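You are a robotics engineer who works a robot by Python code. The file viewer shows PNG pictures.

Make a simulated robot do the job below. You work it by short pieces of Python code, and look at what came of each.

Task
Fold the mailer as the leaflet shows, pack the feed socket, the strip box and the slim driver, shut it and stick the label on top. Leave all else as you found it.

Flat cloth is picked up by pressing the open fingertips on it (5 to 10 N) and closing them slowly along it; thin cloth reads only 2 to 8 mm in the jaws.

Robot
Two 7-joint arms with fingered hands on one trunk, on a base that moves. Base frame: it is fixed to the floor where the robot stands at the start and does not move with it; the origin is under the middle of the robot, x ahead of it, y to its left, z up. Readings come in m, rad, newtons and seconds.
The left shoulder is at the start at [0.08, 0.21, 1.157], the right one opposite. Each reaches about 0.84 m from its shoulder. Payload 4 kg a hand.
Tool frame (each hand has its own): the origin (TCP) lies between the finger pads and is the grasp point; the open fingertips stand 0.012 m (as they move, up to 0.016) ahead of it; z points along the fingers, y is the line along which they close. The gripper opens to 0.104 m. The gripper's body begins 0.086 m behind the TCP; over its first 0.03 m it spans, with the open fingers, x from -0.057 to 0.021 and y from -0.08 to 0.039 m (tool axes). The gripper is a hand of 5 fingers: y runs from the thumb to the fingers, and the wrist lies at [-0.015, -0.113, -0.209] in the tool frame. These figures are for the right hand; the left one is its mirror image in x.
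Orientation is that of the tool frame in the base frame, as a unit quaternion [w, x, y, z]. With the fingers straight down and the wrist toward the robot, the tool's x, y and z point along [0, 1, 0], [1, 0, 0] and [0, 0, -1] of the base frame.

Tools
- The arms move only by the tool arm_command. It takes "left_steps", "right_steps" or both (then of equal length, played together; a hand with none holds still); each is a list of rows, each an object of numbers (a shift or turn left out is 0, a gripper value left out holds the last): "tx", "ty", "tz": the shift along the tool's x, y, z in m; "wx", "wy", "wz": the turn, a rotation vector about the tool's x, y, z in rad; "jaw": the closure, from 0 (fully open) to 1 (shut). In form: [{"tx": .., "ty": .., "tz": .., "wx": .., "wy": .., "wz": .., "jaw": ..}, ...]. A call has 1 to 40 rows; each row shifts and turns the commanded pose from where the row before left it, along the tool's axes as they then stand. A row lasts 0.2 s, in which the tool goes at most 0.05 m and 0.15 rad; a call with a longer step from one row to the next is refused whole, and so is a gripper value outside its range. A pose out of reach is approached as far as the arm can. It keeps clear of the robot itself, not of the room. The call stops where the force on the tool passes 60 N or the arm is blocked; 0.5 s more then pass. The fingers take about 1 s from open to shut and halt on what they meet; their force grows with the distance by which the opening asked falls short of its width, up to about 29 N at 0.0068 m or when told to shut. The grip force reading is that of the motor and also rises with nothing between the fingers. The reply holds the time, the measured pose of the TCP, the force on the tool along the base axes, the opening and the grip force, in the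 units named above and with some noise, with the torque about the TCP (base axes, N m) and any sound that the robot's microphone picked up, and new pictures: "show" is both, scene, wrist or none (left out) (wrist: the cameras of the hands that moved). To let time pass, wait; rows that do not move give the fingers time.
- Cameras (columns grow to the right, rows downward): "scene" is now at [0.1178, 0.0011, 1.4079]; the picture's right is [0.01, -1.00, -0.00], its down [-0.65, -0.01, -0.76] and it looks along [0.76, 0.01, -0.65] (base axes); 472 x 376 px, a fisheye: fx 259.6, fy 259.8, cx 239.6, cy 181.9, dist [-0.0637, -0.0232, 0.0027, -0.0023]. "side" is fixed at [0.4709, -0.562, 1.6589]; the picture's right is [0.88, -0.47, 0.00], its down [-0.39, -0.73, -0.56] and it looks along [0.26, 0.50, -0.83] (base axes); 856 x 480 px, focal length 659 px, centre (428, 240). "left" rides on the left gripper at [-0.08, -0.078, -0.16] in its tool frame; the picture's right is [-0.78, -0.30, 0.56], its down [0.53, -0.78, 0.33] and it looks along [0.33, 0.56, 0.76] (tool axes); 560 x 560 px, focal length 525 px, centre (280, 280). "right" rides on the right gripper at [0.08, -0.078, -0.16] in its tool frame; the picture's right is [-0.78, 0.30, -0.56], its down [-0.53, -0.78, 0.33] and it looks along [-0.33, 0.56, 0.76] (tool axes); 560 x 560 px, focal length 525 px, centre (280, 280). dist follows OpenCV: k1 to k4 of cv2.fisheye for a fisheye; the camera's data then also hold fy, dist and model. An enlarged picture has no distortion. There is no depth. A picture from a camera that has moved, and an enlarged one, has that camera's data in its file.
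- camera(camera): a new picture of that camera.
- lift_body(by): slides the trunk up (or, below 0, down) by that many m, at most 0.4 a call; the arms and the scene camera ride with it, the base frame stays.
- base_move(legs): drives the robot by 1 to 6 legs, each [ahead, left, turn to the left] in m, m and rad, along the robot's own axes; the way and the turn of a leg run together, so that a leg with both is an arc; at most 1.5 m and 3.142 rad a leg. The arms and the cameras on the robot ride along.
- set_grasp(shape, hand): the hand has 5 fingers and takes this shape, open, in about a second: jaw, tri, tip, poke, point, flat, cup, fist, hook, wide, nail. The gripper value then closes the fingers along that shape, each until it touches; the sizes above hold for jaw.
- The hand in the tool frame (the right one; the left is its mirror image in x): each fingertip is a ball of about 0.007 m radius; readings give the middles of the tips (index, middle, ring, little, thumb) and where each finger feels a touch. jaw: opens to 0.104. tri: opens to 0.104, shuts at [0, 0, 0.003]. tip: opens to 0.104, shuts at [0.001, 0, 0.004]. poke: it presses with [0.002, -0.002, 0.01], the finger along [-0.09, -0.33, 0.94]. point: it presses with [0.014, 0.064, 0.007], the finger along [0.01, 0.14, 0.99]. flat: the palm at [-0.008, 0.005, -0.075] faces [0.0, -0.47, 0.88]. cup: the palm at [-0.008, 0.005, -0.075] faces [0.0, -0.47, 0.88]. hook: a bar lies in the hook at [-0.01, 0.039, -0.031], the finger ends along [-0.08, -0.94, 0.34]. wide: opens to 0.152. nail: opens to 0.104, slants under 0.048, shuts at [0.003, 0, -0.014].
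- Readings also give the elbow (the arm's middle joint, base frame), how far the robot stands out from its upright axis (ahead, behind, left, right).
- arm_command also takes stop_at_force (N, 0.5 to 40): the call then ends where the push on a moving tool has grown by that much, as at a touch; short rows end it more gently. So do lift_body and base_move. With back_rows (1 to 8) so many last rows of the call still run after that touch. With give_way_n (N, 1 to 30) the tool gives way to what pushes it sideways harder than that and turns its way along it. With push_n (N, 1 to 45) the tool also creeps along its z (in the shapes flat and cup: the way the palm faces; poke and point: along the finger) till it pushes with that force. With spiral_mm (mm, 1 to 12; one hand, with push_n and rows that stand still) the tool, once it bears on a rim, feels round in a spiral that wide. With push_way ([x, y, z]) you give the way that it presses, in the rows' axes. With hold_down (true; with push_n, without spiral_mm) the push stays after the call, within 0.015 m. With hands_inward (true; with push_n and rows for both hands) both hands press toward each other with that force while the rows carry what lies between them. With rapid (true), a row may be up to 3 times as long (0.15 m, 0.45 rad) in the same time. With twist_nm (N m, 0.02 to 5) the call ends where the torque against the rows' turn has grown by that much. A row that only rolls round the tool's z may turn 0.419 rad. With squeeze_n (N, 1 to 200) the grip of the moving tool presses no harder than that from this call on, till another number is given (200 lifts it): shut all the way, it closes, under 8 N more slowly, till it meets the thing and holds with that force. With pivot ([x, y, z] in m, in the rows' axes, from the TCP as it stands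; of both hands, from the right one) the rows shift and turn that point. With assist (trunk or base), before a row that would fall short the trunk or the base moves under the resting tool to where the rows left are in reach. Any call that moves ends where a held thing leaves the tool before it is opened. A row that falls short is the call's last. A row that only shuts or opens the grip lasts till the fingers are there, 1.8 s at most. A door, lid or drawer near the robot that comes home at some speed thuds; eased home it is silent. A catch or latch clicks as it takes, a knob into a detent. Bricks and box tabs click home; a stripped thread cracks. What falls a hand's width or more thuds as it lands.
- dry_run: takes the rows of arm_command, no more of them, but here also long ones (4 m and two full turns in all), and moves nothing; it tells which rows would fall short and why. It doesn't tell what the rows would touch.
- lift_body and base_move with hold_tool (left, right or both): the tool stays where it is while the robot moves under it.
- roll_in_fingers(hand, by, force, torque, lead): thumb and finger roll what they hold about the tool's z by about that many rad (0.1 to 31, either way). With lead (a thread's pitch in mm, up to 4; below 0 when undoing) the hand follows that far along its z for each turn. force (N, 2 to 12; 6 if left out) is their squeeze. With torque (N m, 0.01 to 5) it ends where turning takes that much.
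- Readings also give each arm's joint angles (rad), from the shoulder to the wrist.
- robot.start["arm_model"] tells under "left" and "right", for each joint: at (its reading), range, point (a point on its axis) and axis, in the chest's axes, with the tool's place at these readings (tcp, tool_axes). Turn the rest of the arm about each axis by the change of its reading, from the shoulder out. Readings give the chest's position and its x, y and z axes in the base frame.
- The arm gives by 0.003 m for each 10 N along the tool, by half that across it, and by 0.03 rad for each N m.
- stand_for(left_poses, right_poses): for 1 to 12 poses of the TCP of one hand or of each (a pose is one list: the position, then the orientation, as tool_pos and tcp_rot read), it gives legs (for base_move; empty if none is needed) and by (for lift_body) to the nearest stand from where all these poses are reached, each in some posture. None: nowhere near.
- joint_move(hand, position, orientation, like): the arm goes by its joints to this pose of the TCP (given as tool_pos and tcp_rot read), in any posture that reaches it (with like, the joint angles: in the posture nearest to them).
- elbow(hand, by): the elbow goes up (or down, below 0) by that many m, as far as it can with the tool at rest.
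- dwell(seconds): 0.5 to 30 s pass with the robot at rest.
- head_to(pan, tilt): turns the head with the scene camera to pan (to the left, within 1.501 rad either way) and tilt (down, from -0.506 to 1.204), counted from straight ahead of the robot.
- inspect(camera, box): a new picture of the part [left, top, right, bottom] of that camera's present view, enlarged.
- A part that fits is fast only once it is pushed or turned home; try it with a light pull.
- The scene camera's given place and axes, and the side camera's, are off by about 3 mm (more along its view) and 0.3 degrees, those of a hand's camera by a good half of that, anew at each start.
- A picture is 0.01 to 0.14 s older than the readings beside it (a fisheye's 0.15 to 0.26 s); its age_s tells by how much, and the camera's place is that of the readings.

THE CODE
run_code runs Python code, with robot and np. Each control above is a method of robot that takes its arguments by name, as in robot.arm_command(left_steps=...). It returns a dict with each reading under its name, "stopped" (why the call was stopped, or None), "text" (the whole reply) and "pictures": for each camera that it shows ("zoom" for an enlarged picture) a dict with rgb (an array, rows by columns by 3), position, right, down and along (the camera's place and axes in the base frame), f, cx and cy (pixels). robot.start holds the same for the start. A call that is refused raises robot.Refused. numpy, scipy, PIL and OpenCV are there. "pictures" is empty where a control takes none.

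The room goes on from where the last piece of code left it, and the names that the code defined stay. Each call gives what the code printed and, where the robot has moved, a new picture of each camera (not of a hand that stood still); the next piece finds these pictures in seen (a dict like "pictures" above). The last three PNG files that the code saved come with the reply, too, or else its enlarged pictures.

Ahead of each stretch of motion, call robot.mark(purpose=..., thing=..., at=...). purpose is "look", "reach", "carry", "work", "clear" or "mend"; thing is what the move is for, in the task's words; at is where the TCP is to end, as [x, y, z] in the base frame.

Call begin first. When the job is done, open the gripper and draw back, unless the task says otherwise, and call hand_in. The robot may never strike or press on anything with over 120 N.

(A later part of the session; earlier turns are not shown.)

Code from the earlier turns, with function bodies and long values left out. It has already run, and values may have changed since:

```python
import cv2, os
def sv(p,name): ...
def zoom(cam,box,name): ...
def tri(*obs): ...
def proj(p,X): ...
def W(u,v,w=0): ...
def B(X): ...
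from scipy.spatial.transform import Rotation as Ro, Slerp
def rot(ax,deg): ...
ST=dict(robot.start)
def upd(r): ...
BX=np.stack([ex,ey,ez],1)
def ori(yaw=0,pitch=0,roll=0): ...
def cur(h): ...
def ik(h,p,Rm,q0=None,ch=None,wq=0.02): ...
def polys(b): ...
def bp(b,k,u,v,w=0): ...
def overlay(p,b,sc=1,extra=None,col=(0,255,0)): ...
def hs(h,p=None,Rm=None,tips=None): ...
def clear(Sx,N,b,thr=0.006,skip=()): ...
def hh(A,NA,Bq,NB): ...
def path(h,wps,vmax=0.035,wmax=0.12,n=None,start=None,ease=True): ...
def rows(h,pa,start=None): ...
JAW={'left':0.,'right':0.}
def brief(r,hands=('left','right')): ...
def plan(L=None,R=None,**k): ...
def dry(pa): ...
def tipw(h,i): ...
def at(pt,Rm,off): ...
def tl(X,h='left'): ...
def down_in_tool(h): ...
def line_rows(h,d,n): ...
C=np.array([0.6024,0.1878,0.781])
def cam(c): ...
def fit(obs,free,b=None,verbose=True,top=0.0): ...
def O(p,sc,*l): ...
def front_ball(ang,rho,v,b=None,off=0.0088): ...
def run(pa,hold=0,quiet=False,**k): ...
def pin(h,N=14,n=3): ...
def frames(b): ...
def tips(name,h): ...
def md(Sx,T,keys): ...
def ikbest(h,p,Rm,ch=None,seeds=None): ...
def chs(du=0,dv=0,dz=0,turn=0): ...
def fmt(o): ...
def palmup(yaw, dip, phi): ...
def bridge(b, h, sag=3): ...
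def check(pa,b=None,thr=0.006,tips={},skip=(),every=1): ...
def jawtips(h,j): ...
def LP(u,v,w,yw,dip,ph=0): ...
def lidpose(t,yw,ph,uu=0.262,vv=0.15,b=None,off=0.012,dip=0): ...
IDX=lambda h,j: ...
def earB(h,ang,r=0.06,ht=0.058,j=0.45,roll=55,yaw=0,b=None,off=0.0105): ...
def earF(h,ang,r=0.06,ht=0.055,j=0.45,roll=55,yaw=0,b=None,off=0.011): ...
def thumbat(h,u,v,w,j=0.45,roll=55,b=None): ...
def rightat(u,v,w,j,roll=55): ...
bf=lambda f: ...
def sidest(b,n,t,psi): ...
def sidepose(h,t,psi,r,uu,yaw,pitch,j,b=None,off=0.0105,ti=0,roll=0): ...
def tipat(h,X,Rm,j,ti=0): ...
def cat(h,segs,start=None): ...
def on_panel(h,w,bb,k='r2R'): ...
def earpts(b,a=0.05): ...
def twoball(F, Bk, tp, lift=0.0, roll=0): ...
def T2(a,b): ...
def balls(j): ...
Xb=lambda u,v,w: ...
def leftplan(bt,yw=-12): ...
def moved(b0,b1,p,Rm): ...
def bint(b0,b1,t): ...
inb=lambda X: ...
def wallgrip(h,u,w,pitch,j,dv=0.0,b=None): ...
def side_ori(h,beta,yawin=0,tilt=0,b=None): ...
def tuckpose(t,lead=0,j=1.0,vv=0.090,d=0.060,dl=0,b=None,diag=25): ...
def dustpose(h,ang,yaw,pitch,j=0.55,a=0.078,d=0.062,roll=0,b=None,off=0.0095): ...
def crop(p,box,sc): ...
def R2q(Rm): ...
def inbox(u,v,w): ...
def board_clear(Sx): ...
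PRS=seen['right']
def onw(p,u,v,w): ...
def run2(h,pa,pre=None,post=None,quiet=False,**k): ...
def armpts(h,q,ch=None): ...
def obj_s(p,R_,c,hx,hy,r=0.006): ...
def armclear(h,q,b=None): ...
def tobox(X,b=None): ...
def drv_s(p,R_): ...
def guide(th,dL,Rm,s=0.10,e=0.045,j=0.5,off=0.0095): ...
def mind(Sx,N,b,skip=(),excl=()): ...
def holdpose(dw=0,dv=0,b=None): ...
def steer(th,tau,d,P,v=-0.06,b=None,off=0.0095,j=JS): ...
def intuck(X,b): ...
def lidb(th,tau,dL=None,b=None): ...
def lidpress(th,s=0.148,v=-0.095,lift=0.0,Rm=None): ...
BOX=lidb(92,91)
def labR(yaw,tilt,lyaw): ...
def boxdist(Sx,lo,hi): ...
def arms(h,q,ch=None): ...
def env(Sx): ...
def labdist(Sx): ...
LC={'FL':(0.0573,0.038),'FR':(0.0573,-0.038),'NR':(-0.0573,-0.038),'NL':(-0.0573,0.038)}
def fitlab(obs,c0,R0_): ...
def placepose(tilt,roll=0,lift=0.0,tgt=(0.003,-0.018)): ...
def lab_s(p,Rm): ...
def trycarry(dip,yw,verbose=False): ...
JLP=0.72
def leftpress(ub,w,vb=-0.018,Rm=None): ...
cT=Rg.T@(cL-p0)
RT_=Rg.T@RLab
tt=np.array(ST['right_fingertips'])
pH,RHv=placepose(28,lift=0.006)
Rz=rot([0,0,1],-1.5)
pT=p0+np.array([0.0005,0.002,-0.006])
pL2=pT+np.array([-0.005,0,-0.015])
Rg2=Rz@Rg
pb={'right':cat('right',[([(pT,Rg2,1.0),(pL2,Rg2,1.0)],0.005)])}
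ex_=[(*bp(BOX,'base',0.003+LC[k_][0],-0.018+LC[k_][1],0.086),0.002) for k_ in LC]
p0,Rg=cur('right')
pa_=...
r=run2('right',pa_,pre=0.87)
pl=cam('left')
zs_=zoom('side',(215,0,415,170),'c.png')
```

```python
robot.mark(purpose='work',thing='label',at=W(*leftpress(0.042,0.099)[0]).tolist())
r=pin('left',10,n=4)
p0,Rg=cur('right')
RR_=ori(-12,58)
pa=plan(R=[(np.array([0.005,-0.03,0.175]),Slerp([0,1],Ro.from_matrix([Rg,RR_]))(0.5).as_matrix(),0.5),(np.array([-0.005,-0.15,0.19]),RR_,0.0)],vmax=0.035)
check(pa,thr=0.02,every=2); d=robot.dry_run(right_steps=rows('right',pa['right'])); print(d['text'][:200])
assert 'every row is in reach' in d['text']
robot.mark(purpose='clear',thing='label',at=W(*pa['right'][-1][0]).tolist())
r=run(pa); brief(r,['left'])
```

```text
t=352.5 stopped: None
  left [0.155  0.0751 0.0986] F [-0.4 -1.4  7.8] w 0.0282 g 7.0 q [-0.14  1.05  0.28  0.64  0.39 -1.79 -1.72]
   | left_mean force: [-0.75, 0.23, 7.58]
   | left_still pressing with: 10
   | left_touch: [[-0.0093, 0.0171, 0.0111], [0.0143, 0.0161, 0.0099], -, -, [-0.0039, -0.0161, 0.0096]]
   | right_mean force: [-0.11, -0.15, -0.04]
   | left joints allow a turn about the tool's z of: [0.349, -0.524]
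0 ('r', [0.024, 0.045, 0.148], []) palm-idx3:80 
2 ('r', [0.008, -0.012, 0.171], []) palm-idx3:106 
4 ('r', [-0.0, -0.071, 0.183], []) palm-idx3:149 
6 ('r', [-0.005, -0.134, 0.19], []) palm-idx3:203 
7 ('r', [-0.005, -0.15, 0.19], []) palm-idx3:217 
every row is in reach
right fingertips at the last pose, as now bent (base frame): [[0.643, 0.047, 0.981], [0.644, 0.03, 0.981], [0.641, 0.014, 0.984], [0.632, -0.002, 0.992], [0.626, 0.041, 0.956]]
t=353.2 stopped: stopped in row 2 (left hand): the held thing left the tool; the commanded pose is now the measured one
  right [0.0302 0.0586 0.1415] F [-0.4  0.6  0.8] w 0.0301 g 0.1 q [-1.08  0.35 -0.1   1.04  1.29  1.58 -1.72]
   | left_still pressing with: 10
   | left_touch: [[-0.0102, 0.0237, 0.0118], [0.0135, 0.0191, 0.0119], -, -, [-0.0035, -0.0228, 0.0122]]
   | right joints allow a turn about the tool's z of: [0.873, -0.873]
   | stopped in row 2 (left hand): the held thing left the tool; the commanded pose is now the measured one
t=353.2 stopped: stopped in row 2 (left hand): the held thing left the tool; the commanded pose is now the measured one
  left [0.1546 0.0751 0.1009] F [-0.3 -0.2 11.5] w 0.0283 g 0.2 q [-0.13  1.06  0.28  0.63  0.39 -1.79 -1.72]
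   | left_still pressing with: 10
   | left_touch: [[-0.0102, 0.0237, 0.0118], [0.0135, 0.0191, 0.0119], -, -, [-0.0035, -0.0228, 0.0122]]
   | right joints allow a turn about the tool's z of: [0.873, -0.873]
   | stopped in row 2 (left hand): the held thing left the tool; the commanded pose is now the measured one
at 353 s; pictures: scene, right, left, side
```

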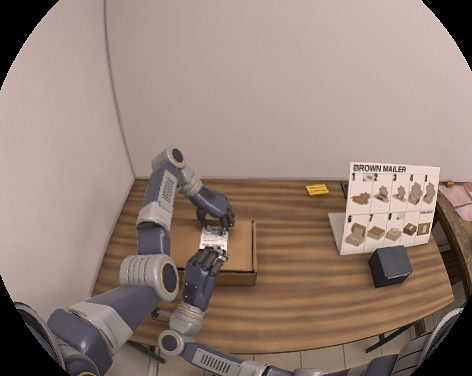

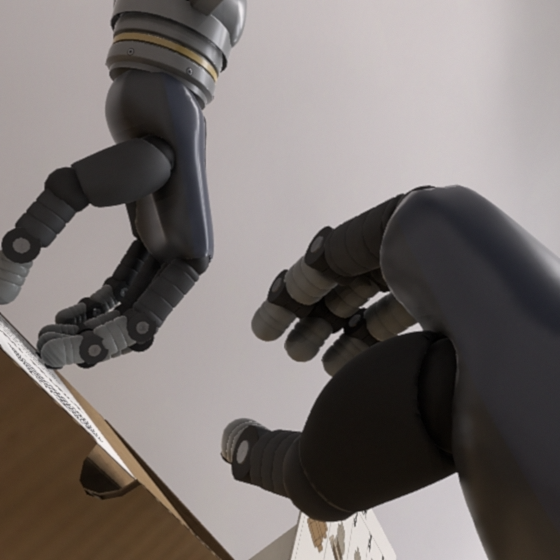

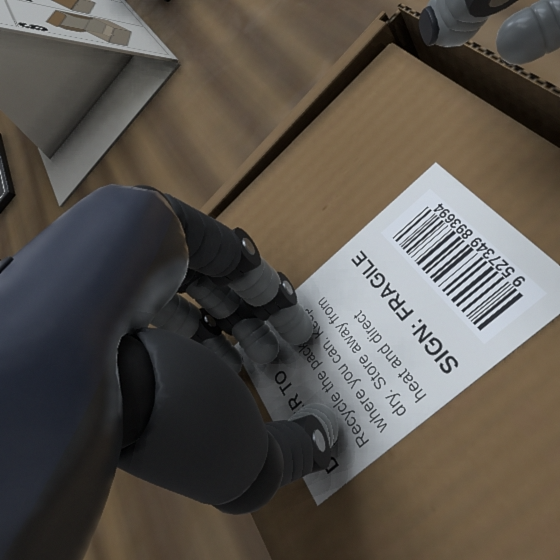

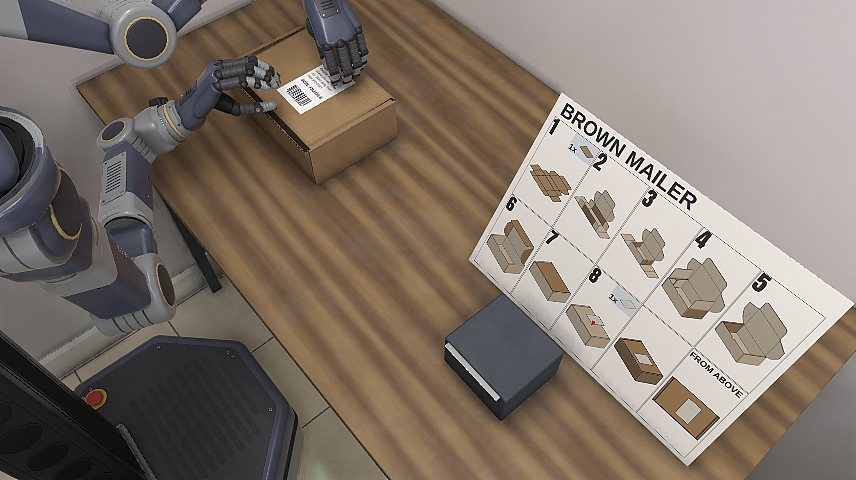

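```python
JAW['right']=0.72
pa=plan(R=[(np.array([0.005,-0.03,0.175]),Slerp([0,1],Ro.from_matrix([Rg,RR_]))(0.5).as_matrix(),0.45),(np.array([-0.005,-0.15,0.19]),RR_,0.0)],vmax=0.035)
r=run(pa); brief(r,['left'])
q=np.array(ST['left_joint angles'])
for ub in (0.002,-0.034):
    o=ik('left',*leftpress(ub,0.099,-0.016)[:2],q0=q); print(fmt(o))
```

```text
t=356.0 stopped: None
  right [-0.0053 -0.149   0.19  ] F [-0.3  0.1  0.6] w 0.0982 g 0.0 q [-0.92 -0.46  0.12  2.09  1.55  1.01 -1.58]
   | left_still pressing with: 10
   | left_touch: [[-0.0088, 0.0229, 0.0123], [0.014, 0.0206, 0.0125], -, -, [-0.0041, -0.0263, 0.0113]]
   | right joints allow a turn about the tool's z of: [4.538, -1.396]
t=356.0 stopped: None
  left [0.1554 0.0734 0.1011] F [-0.4 -0.4  9.9] w 0.0295 g 0.1 q [-0.14  1.05  0.28  0.64  0.39 -1.8  -1.72]
   | left_still pressing with: 10
   | left_touch: [[-0.0088, 0.0229, 0.0123], [0.014, 0.0206, 0.0125], -, -, [-0.0041, -0.0263, 0.0113]]
   | right joints allow a turn about the tool's z of: [4.538, -1.396]
[-0.18  0.9   0.3   0.91  0.42 -1.91 -1.67] e=0.000/0.00 el=[-0.13  0.16  0.23]
[-0.18  0.77  0.24  1.12  0.51 -1.98 -1.59] e=0.000/0.00 el=[-0.16  0.17  0.2 ]
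at 356 s; pictures: scene, right, side
```

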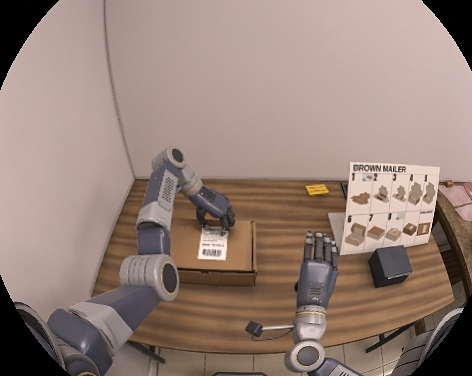

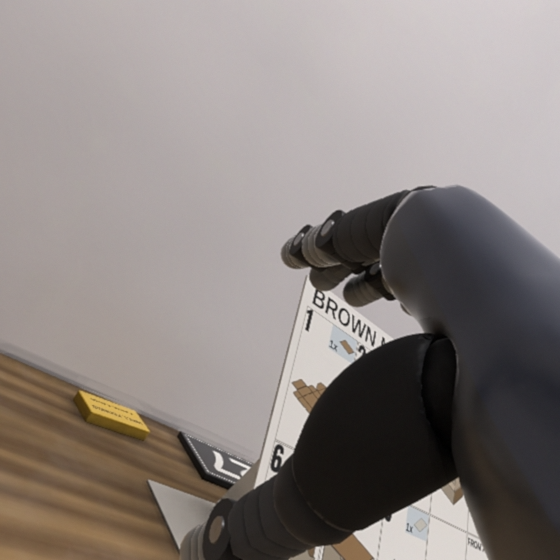

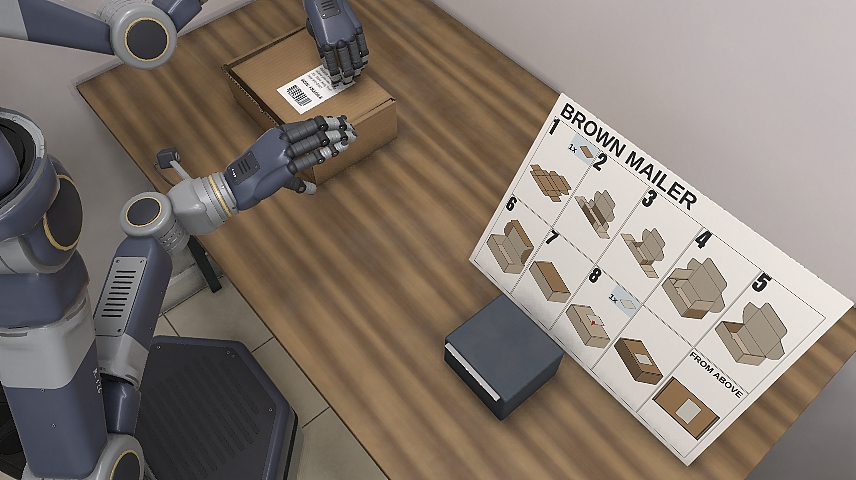

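```python
for ub,yw,wc in [(0.001,-94,0.0995),(-0.034,-86,0.0985)]:
    p0,Rg=cur('left'); Rn=ori(yw); tgt=leftpress(ub,wc+0.002,-0.017,Rn)
    wp=[(p0+[-0.002,0,0.010],Rg,JLP),((p0+tgt[0])/2+[0,0,0.014],Slerp([0,1],Ro.from_matrix([Rg,Rn]))(0.5).as_matrix(),JLP),(tgt[0]+[0.002,0,0.008],Rn,JLP)]
    pa={'left':cat('left',[(wp,0.016),([tgt],0.006)])}
    robot.mark(purpose='work',thing='label',at=W(*tgt[0]).tolist())
    r=run(pa,quiet=True)
    if r['stopped']: print(r['stopped']); break
    r=pin('left',10,n=6)
pl=cam('left'); sv(overlay(pl,None,2,extra=ex_),'a.png')
```

```text
t=360.2 stopped: None
  left [0.1116 0.0771 0.0983] F [-0.9  0.  10.8] w 0.0288 g 0.1 q [-0.2   0.83  0.34  1.04  0.42 -1.88 -1.54]
   | left_mean force: [-0.93, -0.02, 9.18]
   | left_still pressing with: 10
   | left_touch: [[-0.0078, 0.0232, 0.0124], [0.0151, 0.0193, 0.0111], -, -, [-0.0045, -0.0258, 0.0127]]
   | right_mean force: [-0.08, 0.08, 0.07]
   | left joints allow a turn about the tool's z of: [1.222, -4.189]
t=363.1 stopped: None
  left [0.0797 0.0762 0.0969] F [-0.4 -1.  10.6] w 0.0298 g 0.0 q [-0.26  0.68  0.38  1.29  0.44 -1.89 -1.39]
   | left_mean force: [-0.02, -0.37, 8.22]
   | left_still pressing with: 10
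   | left_touch: [-, [0.0146, 0.0191, 0.0109], -, -, [-0.0039, -0.0252, 0.0119]]
   | right_mean force: [0.03, -0.05, 0.25]
   | left joints allow a turn about the tool's z of: [2.094, -4.363]
at 363 s; pictures: scene, left, side, a.png
```

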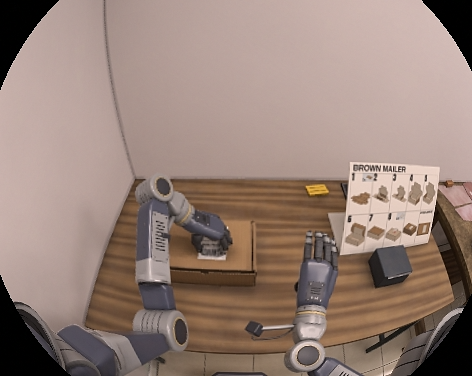

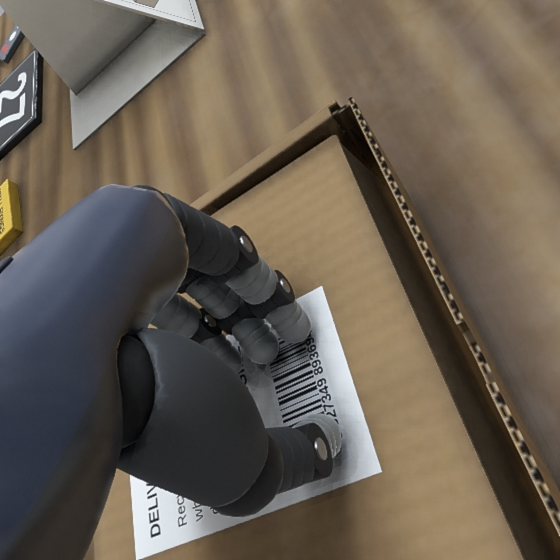

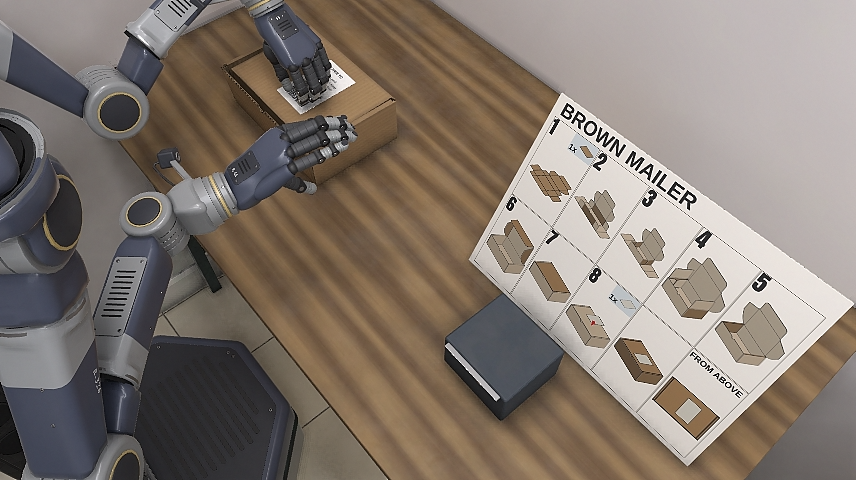

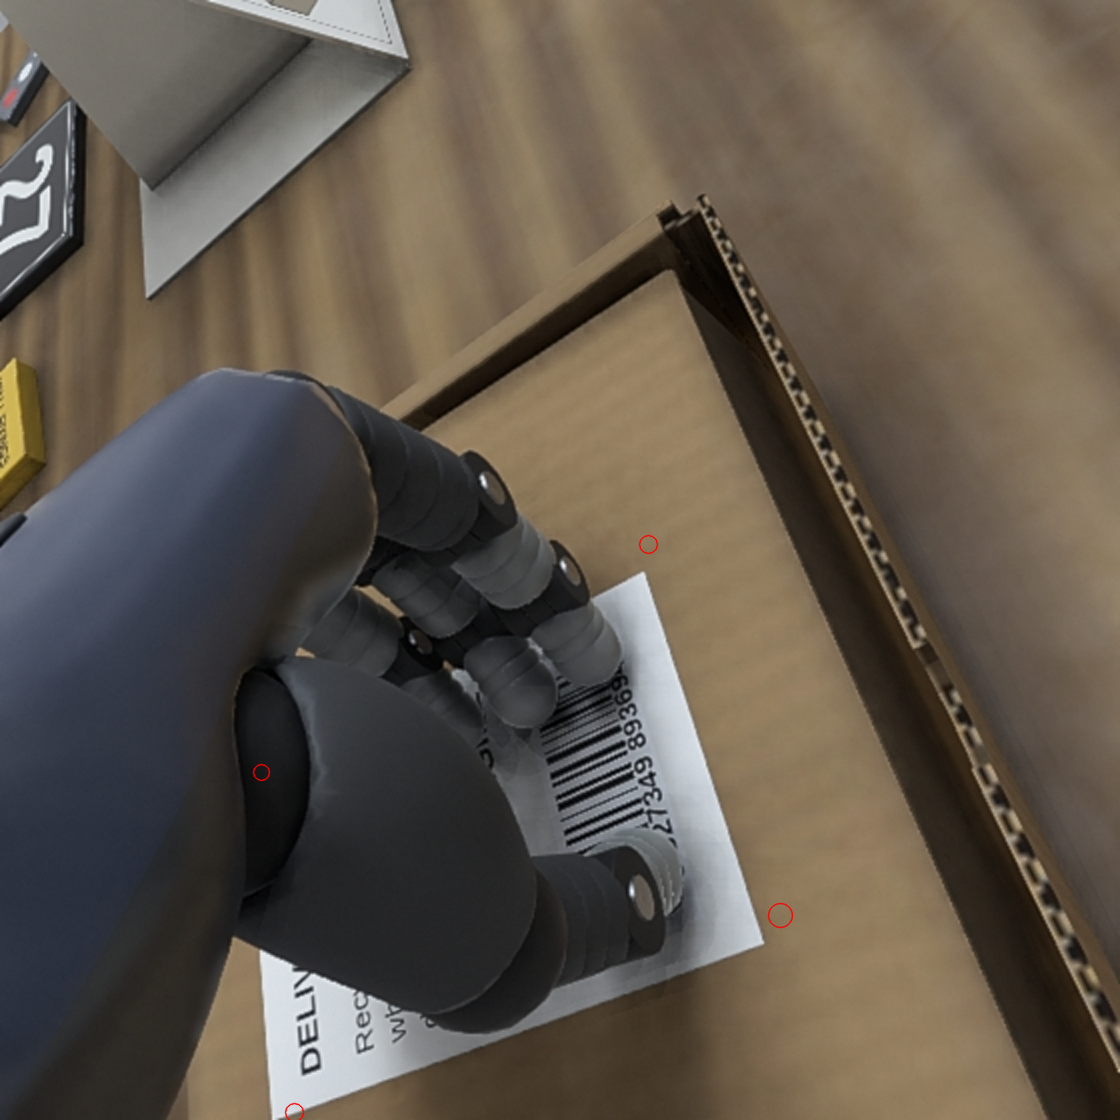

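```python
p0,Rg=cur('left')
wp=[(np.array([0.06,0.12,0.165]),ori(-70,8),0.45),(np.array([0.015,0.21,0.20]),ori(-35,25),0.0)]
pa={'left':cat('left',[([(p0+[0,0,0.015],Rg,JLP)],0.008),(wp,0.035,0.13,True)])}
check(pa,thr=0.015,every=2); d=robot.dry_run(left_steps=rows('left',pa['left'])); print(d['text'][:100]); assert 'every row is in reach' in d['text']
robot.mark(purpose='clear',thing='label',at=W(*wp[-1][0]).tolist())
r=run(pa)
r=upd(robot.dwell(seconds=2.0))
zs_=zoom('side',(205,10,415,190),'a.png')
zq=zoom('scene',(150,195,270,300),'b.png')
```

```text
0 ('l', [0.08, 0.076, 0.104], ['lid/mid3:9']) idx1-th3:190 
2 ('l', [0.076, 0.085, 0.125], []) idx1-idx2:195 
4 ('l', [0.06, 0.119, 0.164], []) idx1-idx2:213 
6 ('l', [0.044, 0.153, 0.184], []) cam-cam:231 
8 ('l', [0.028, 0.186, 0.197], []) cam-cam:233 
10 ('l', [0.015, 0.21, 0.2], []) cam-cam:232 
every row is in reach
left fingertips at the last pose, as now bent (base frame): [[0.587, 0.382, 0.
t=365.8 stopped: None
  left [0.0141 0.2112 0.2002] F [ 0.1  0.4 -0.1] w 0.1014 g 0.1 q [-0.28  0.29  0.9   2.1   0.78 -1.76 -0.88]
   | left joints allow a turn about the tool's z of: [3.316, -4.887]
at 368 s; pictures: scene, left, side, a.png, b.png
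```

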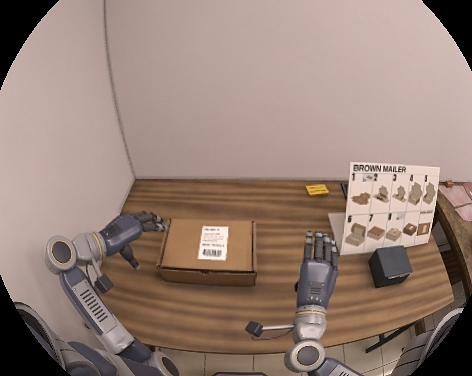

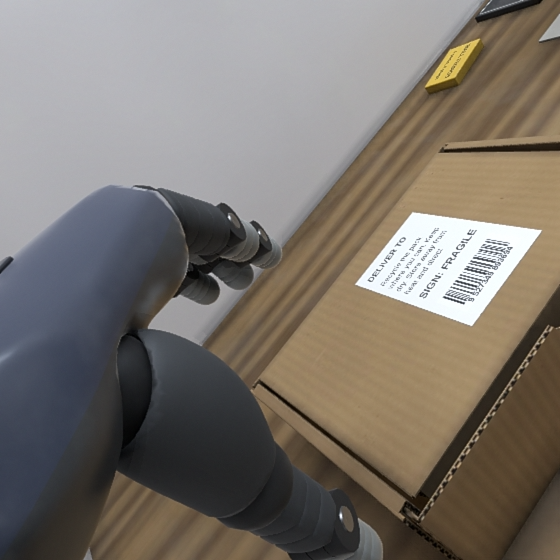

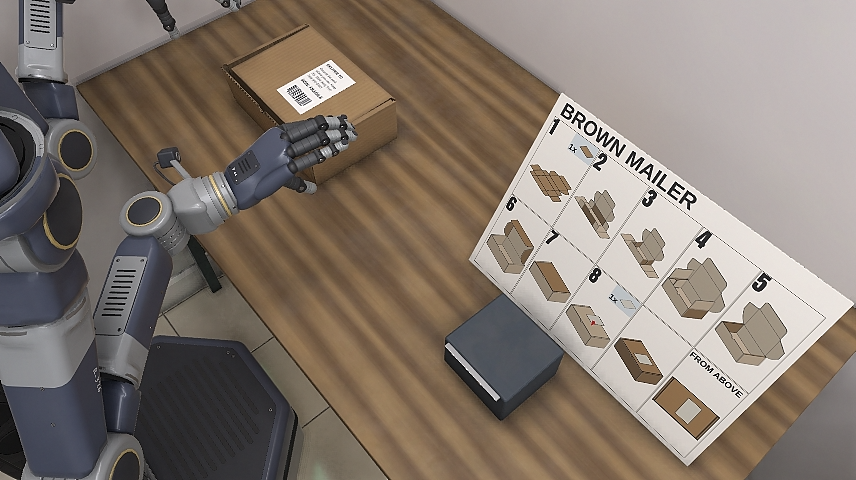

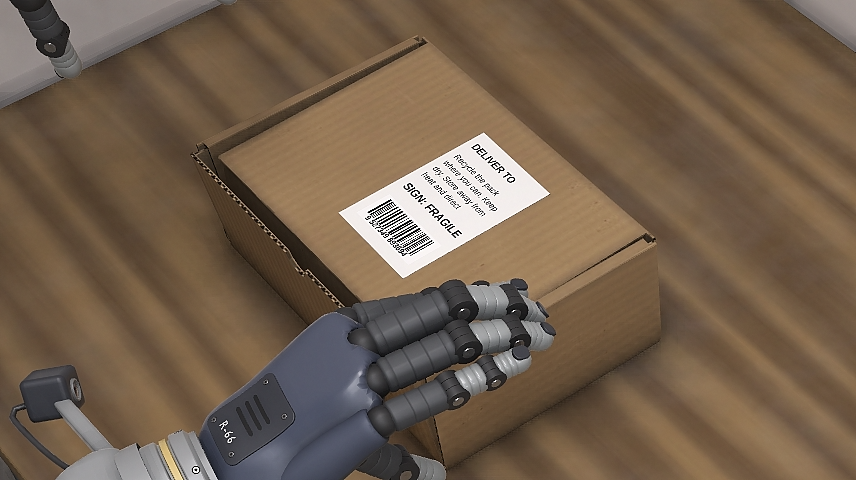

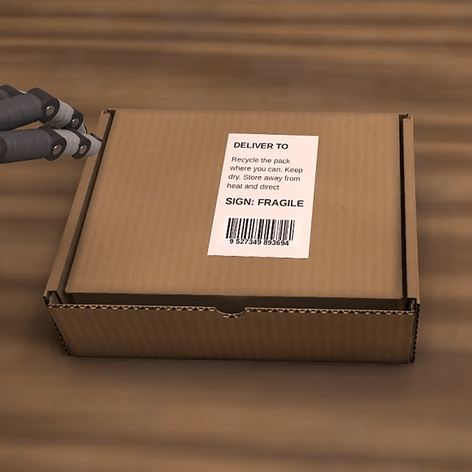

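```python
lab=[]
for a,c in [((484,133),(229,133)),((549,194),(319,135)),((405,278),(308,258)),((339,211),(207,255))]:
    X,e=tri((zs_,*a),(zq,*c)); lab.append(tobox(B(X)))
lab=np.array(lab); e=(lab[0]+lab[1]-lab[2]-lab[3])/2; print('label centre',lab.mean(0).round(4),'yaw',np.degrees(np.arctan2(e[1],e[0])).round(1),lab[:,2].round(4))
print('hands',mind(*hs('left'),BOX),mind(*hs('right'),BOX))
s0=robot.start['pictures']; ps=cam('side')
sv(np.vstack([s0['side']['rgb'],ps['rgb']]),'a.png')
def topview(p,w=0.012,u=(0.25,0.52),v=(-0.15,-0.80),s=1200):
    U,V=np.meshgrid(np.arange(u[1],u[0],-1/s),np.arange(v[0],v[1],-1/s),indexing='ij'); X=C+np.stack([U,V,np.full_like(U,w)],-1).reshape(-1,3)@BX.T
    uv=proj(p,X).reshape(*U.shape,2).astype(np.float32)-0.5; return cv2.remap(p['rgb'],uv[...,0],uv[...,1],cv2.INTER_CUBIC)
pl=cam('left')
sv(np.vstack([topview(s0['scene']),topview(cam('scene')),topview(PRS),topview(pl)]),'b.png')
```

```text
label centre [ 0.0077 -0.0165  0.0829] yaw -1.5 [0.0846 0.0868 0.0796 0.0807]
hands ['front/th3:93', 'eFL/th3:95'] ['front/th3:120', 'sR/th3:120']
at 368 s; pictures: a.png, b.png
```

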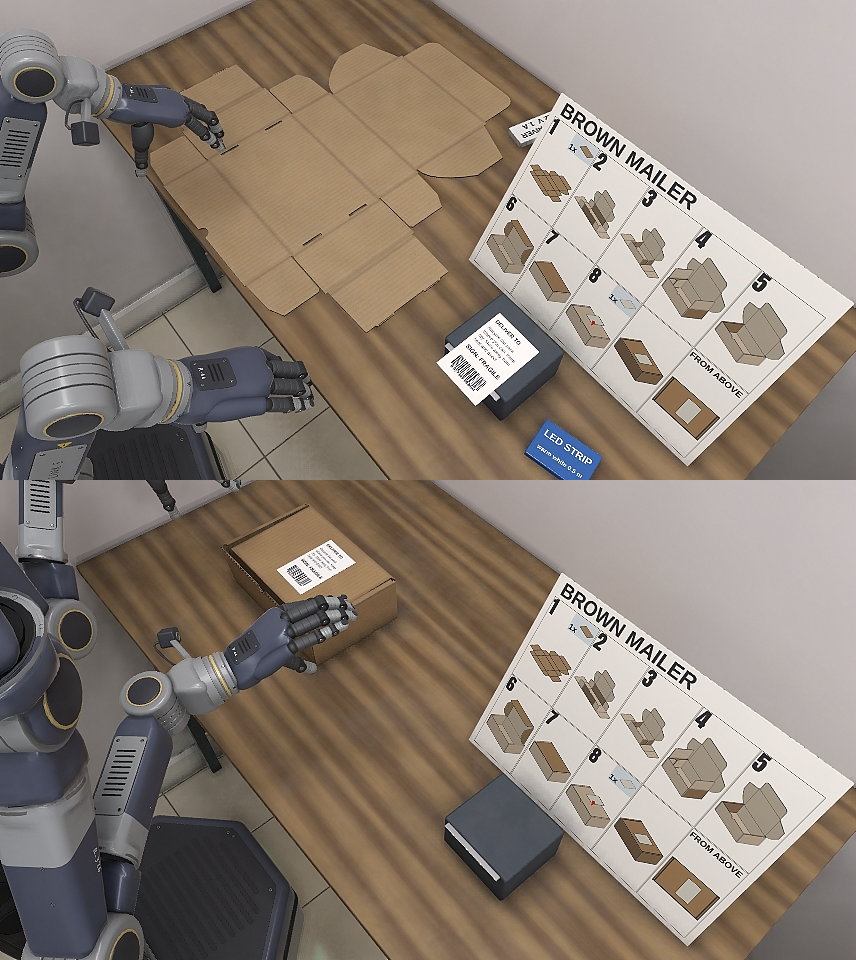

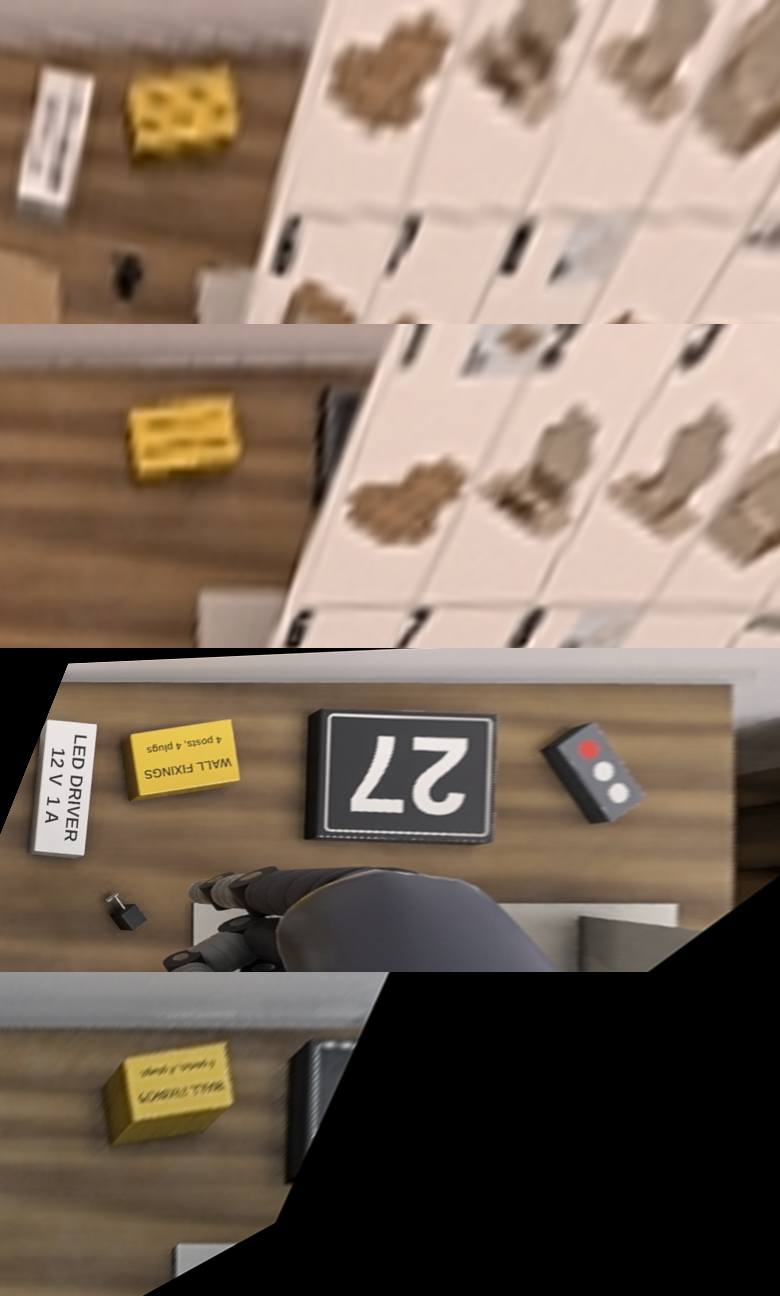

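Request:
hand_in()

```text
Handed in.
```

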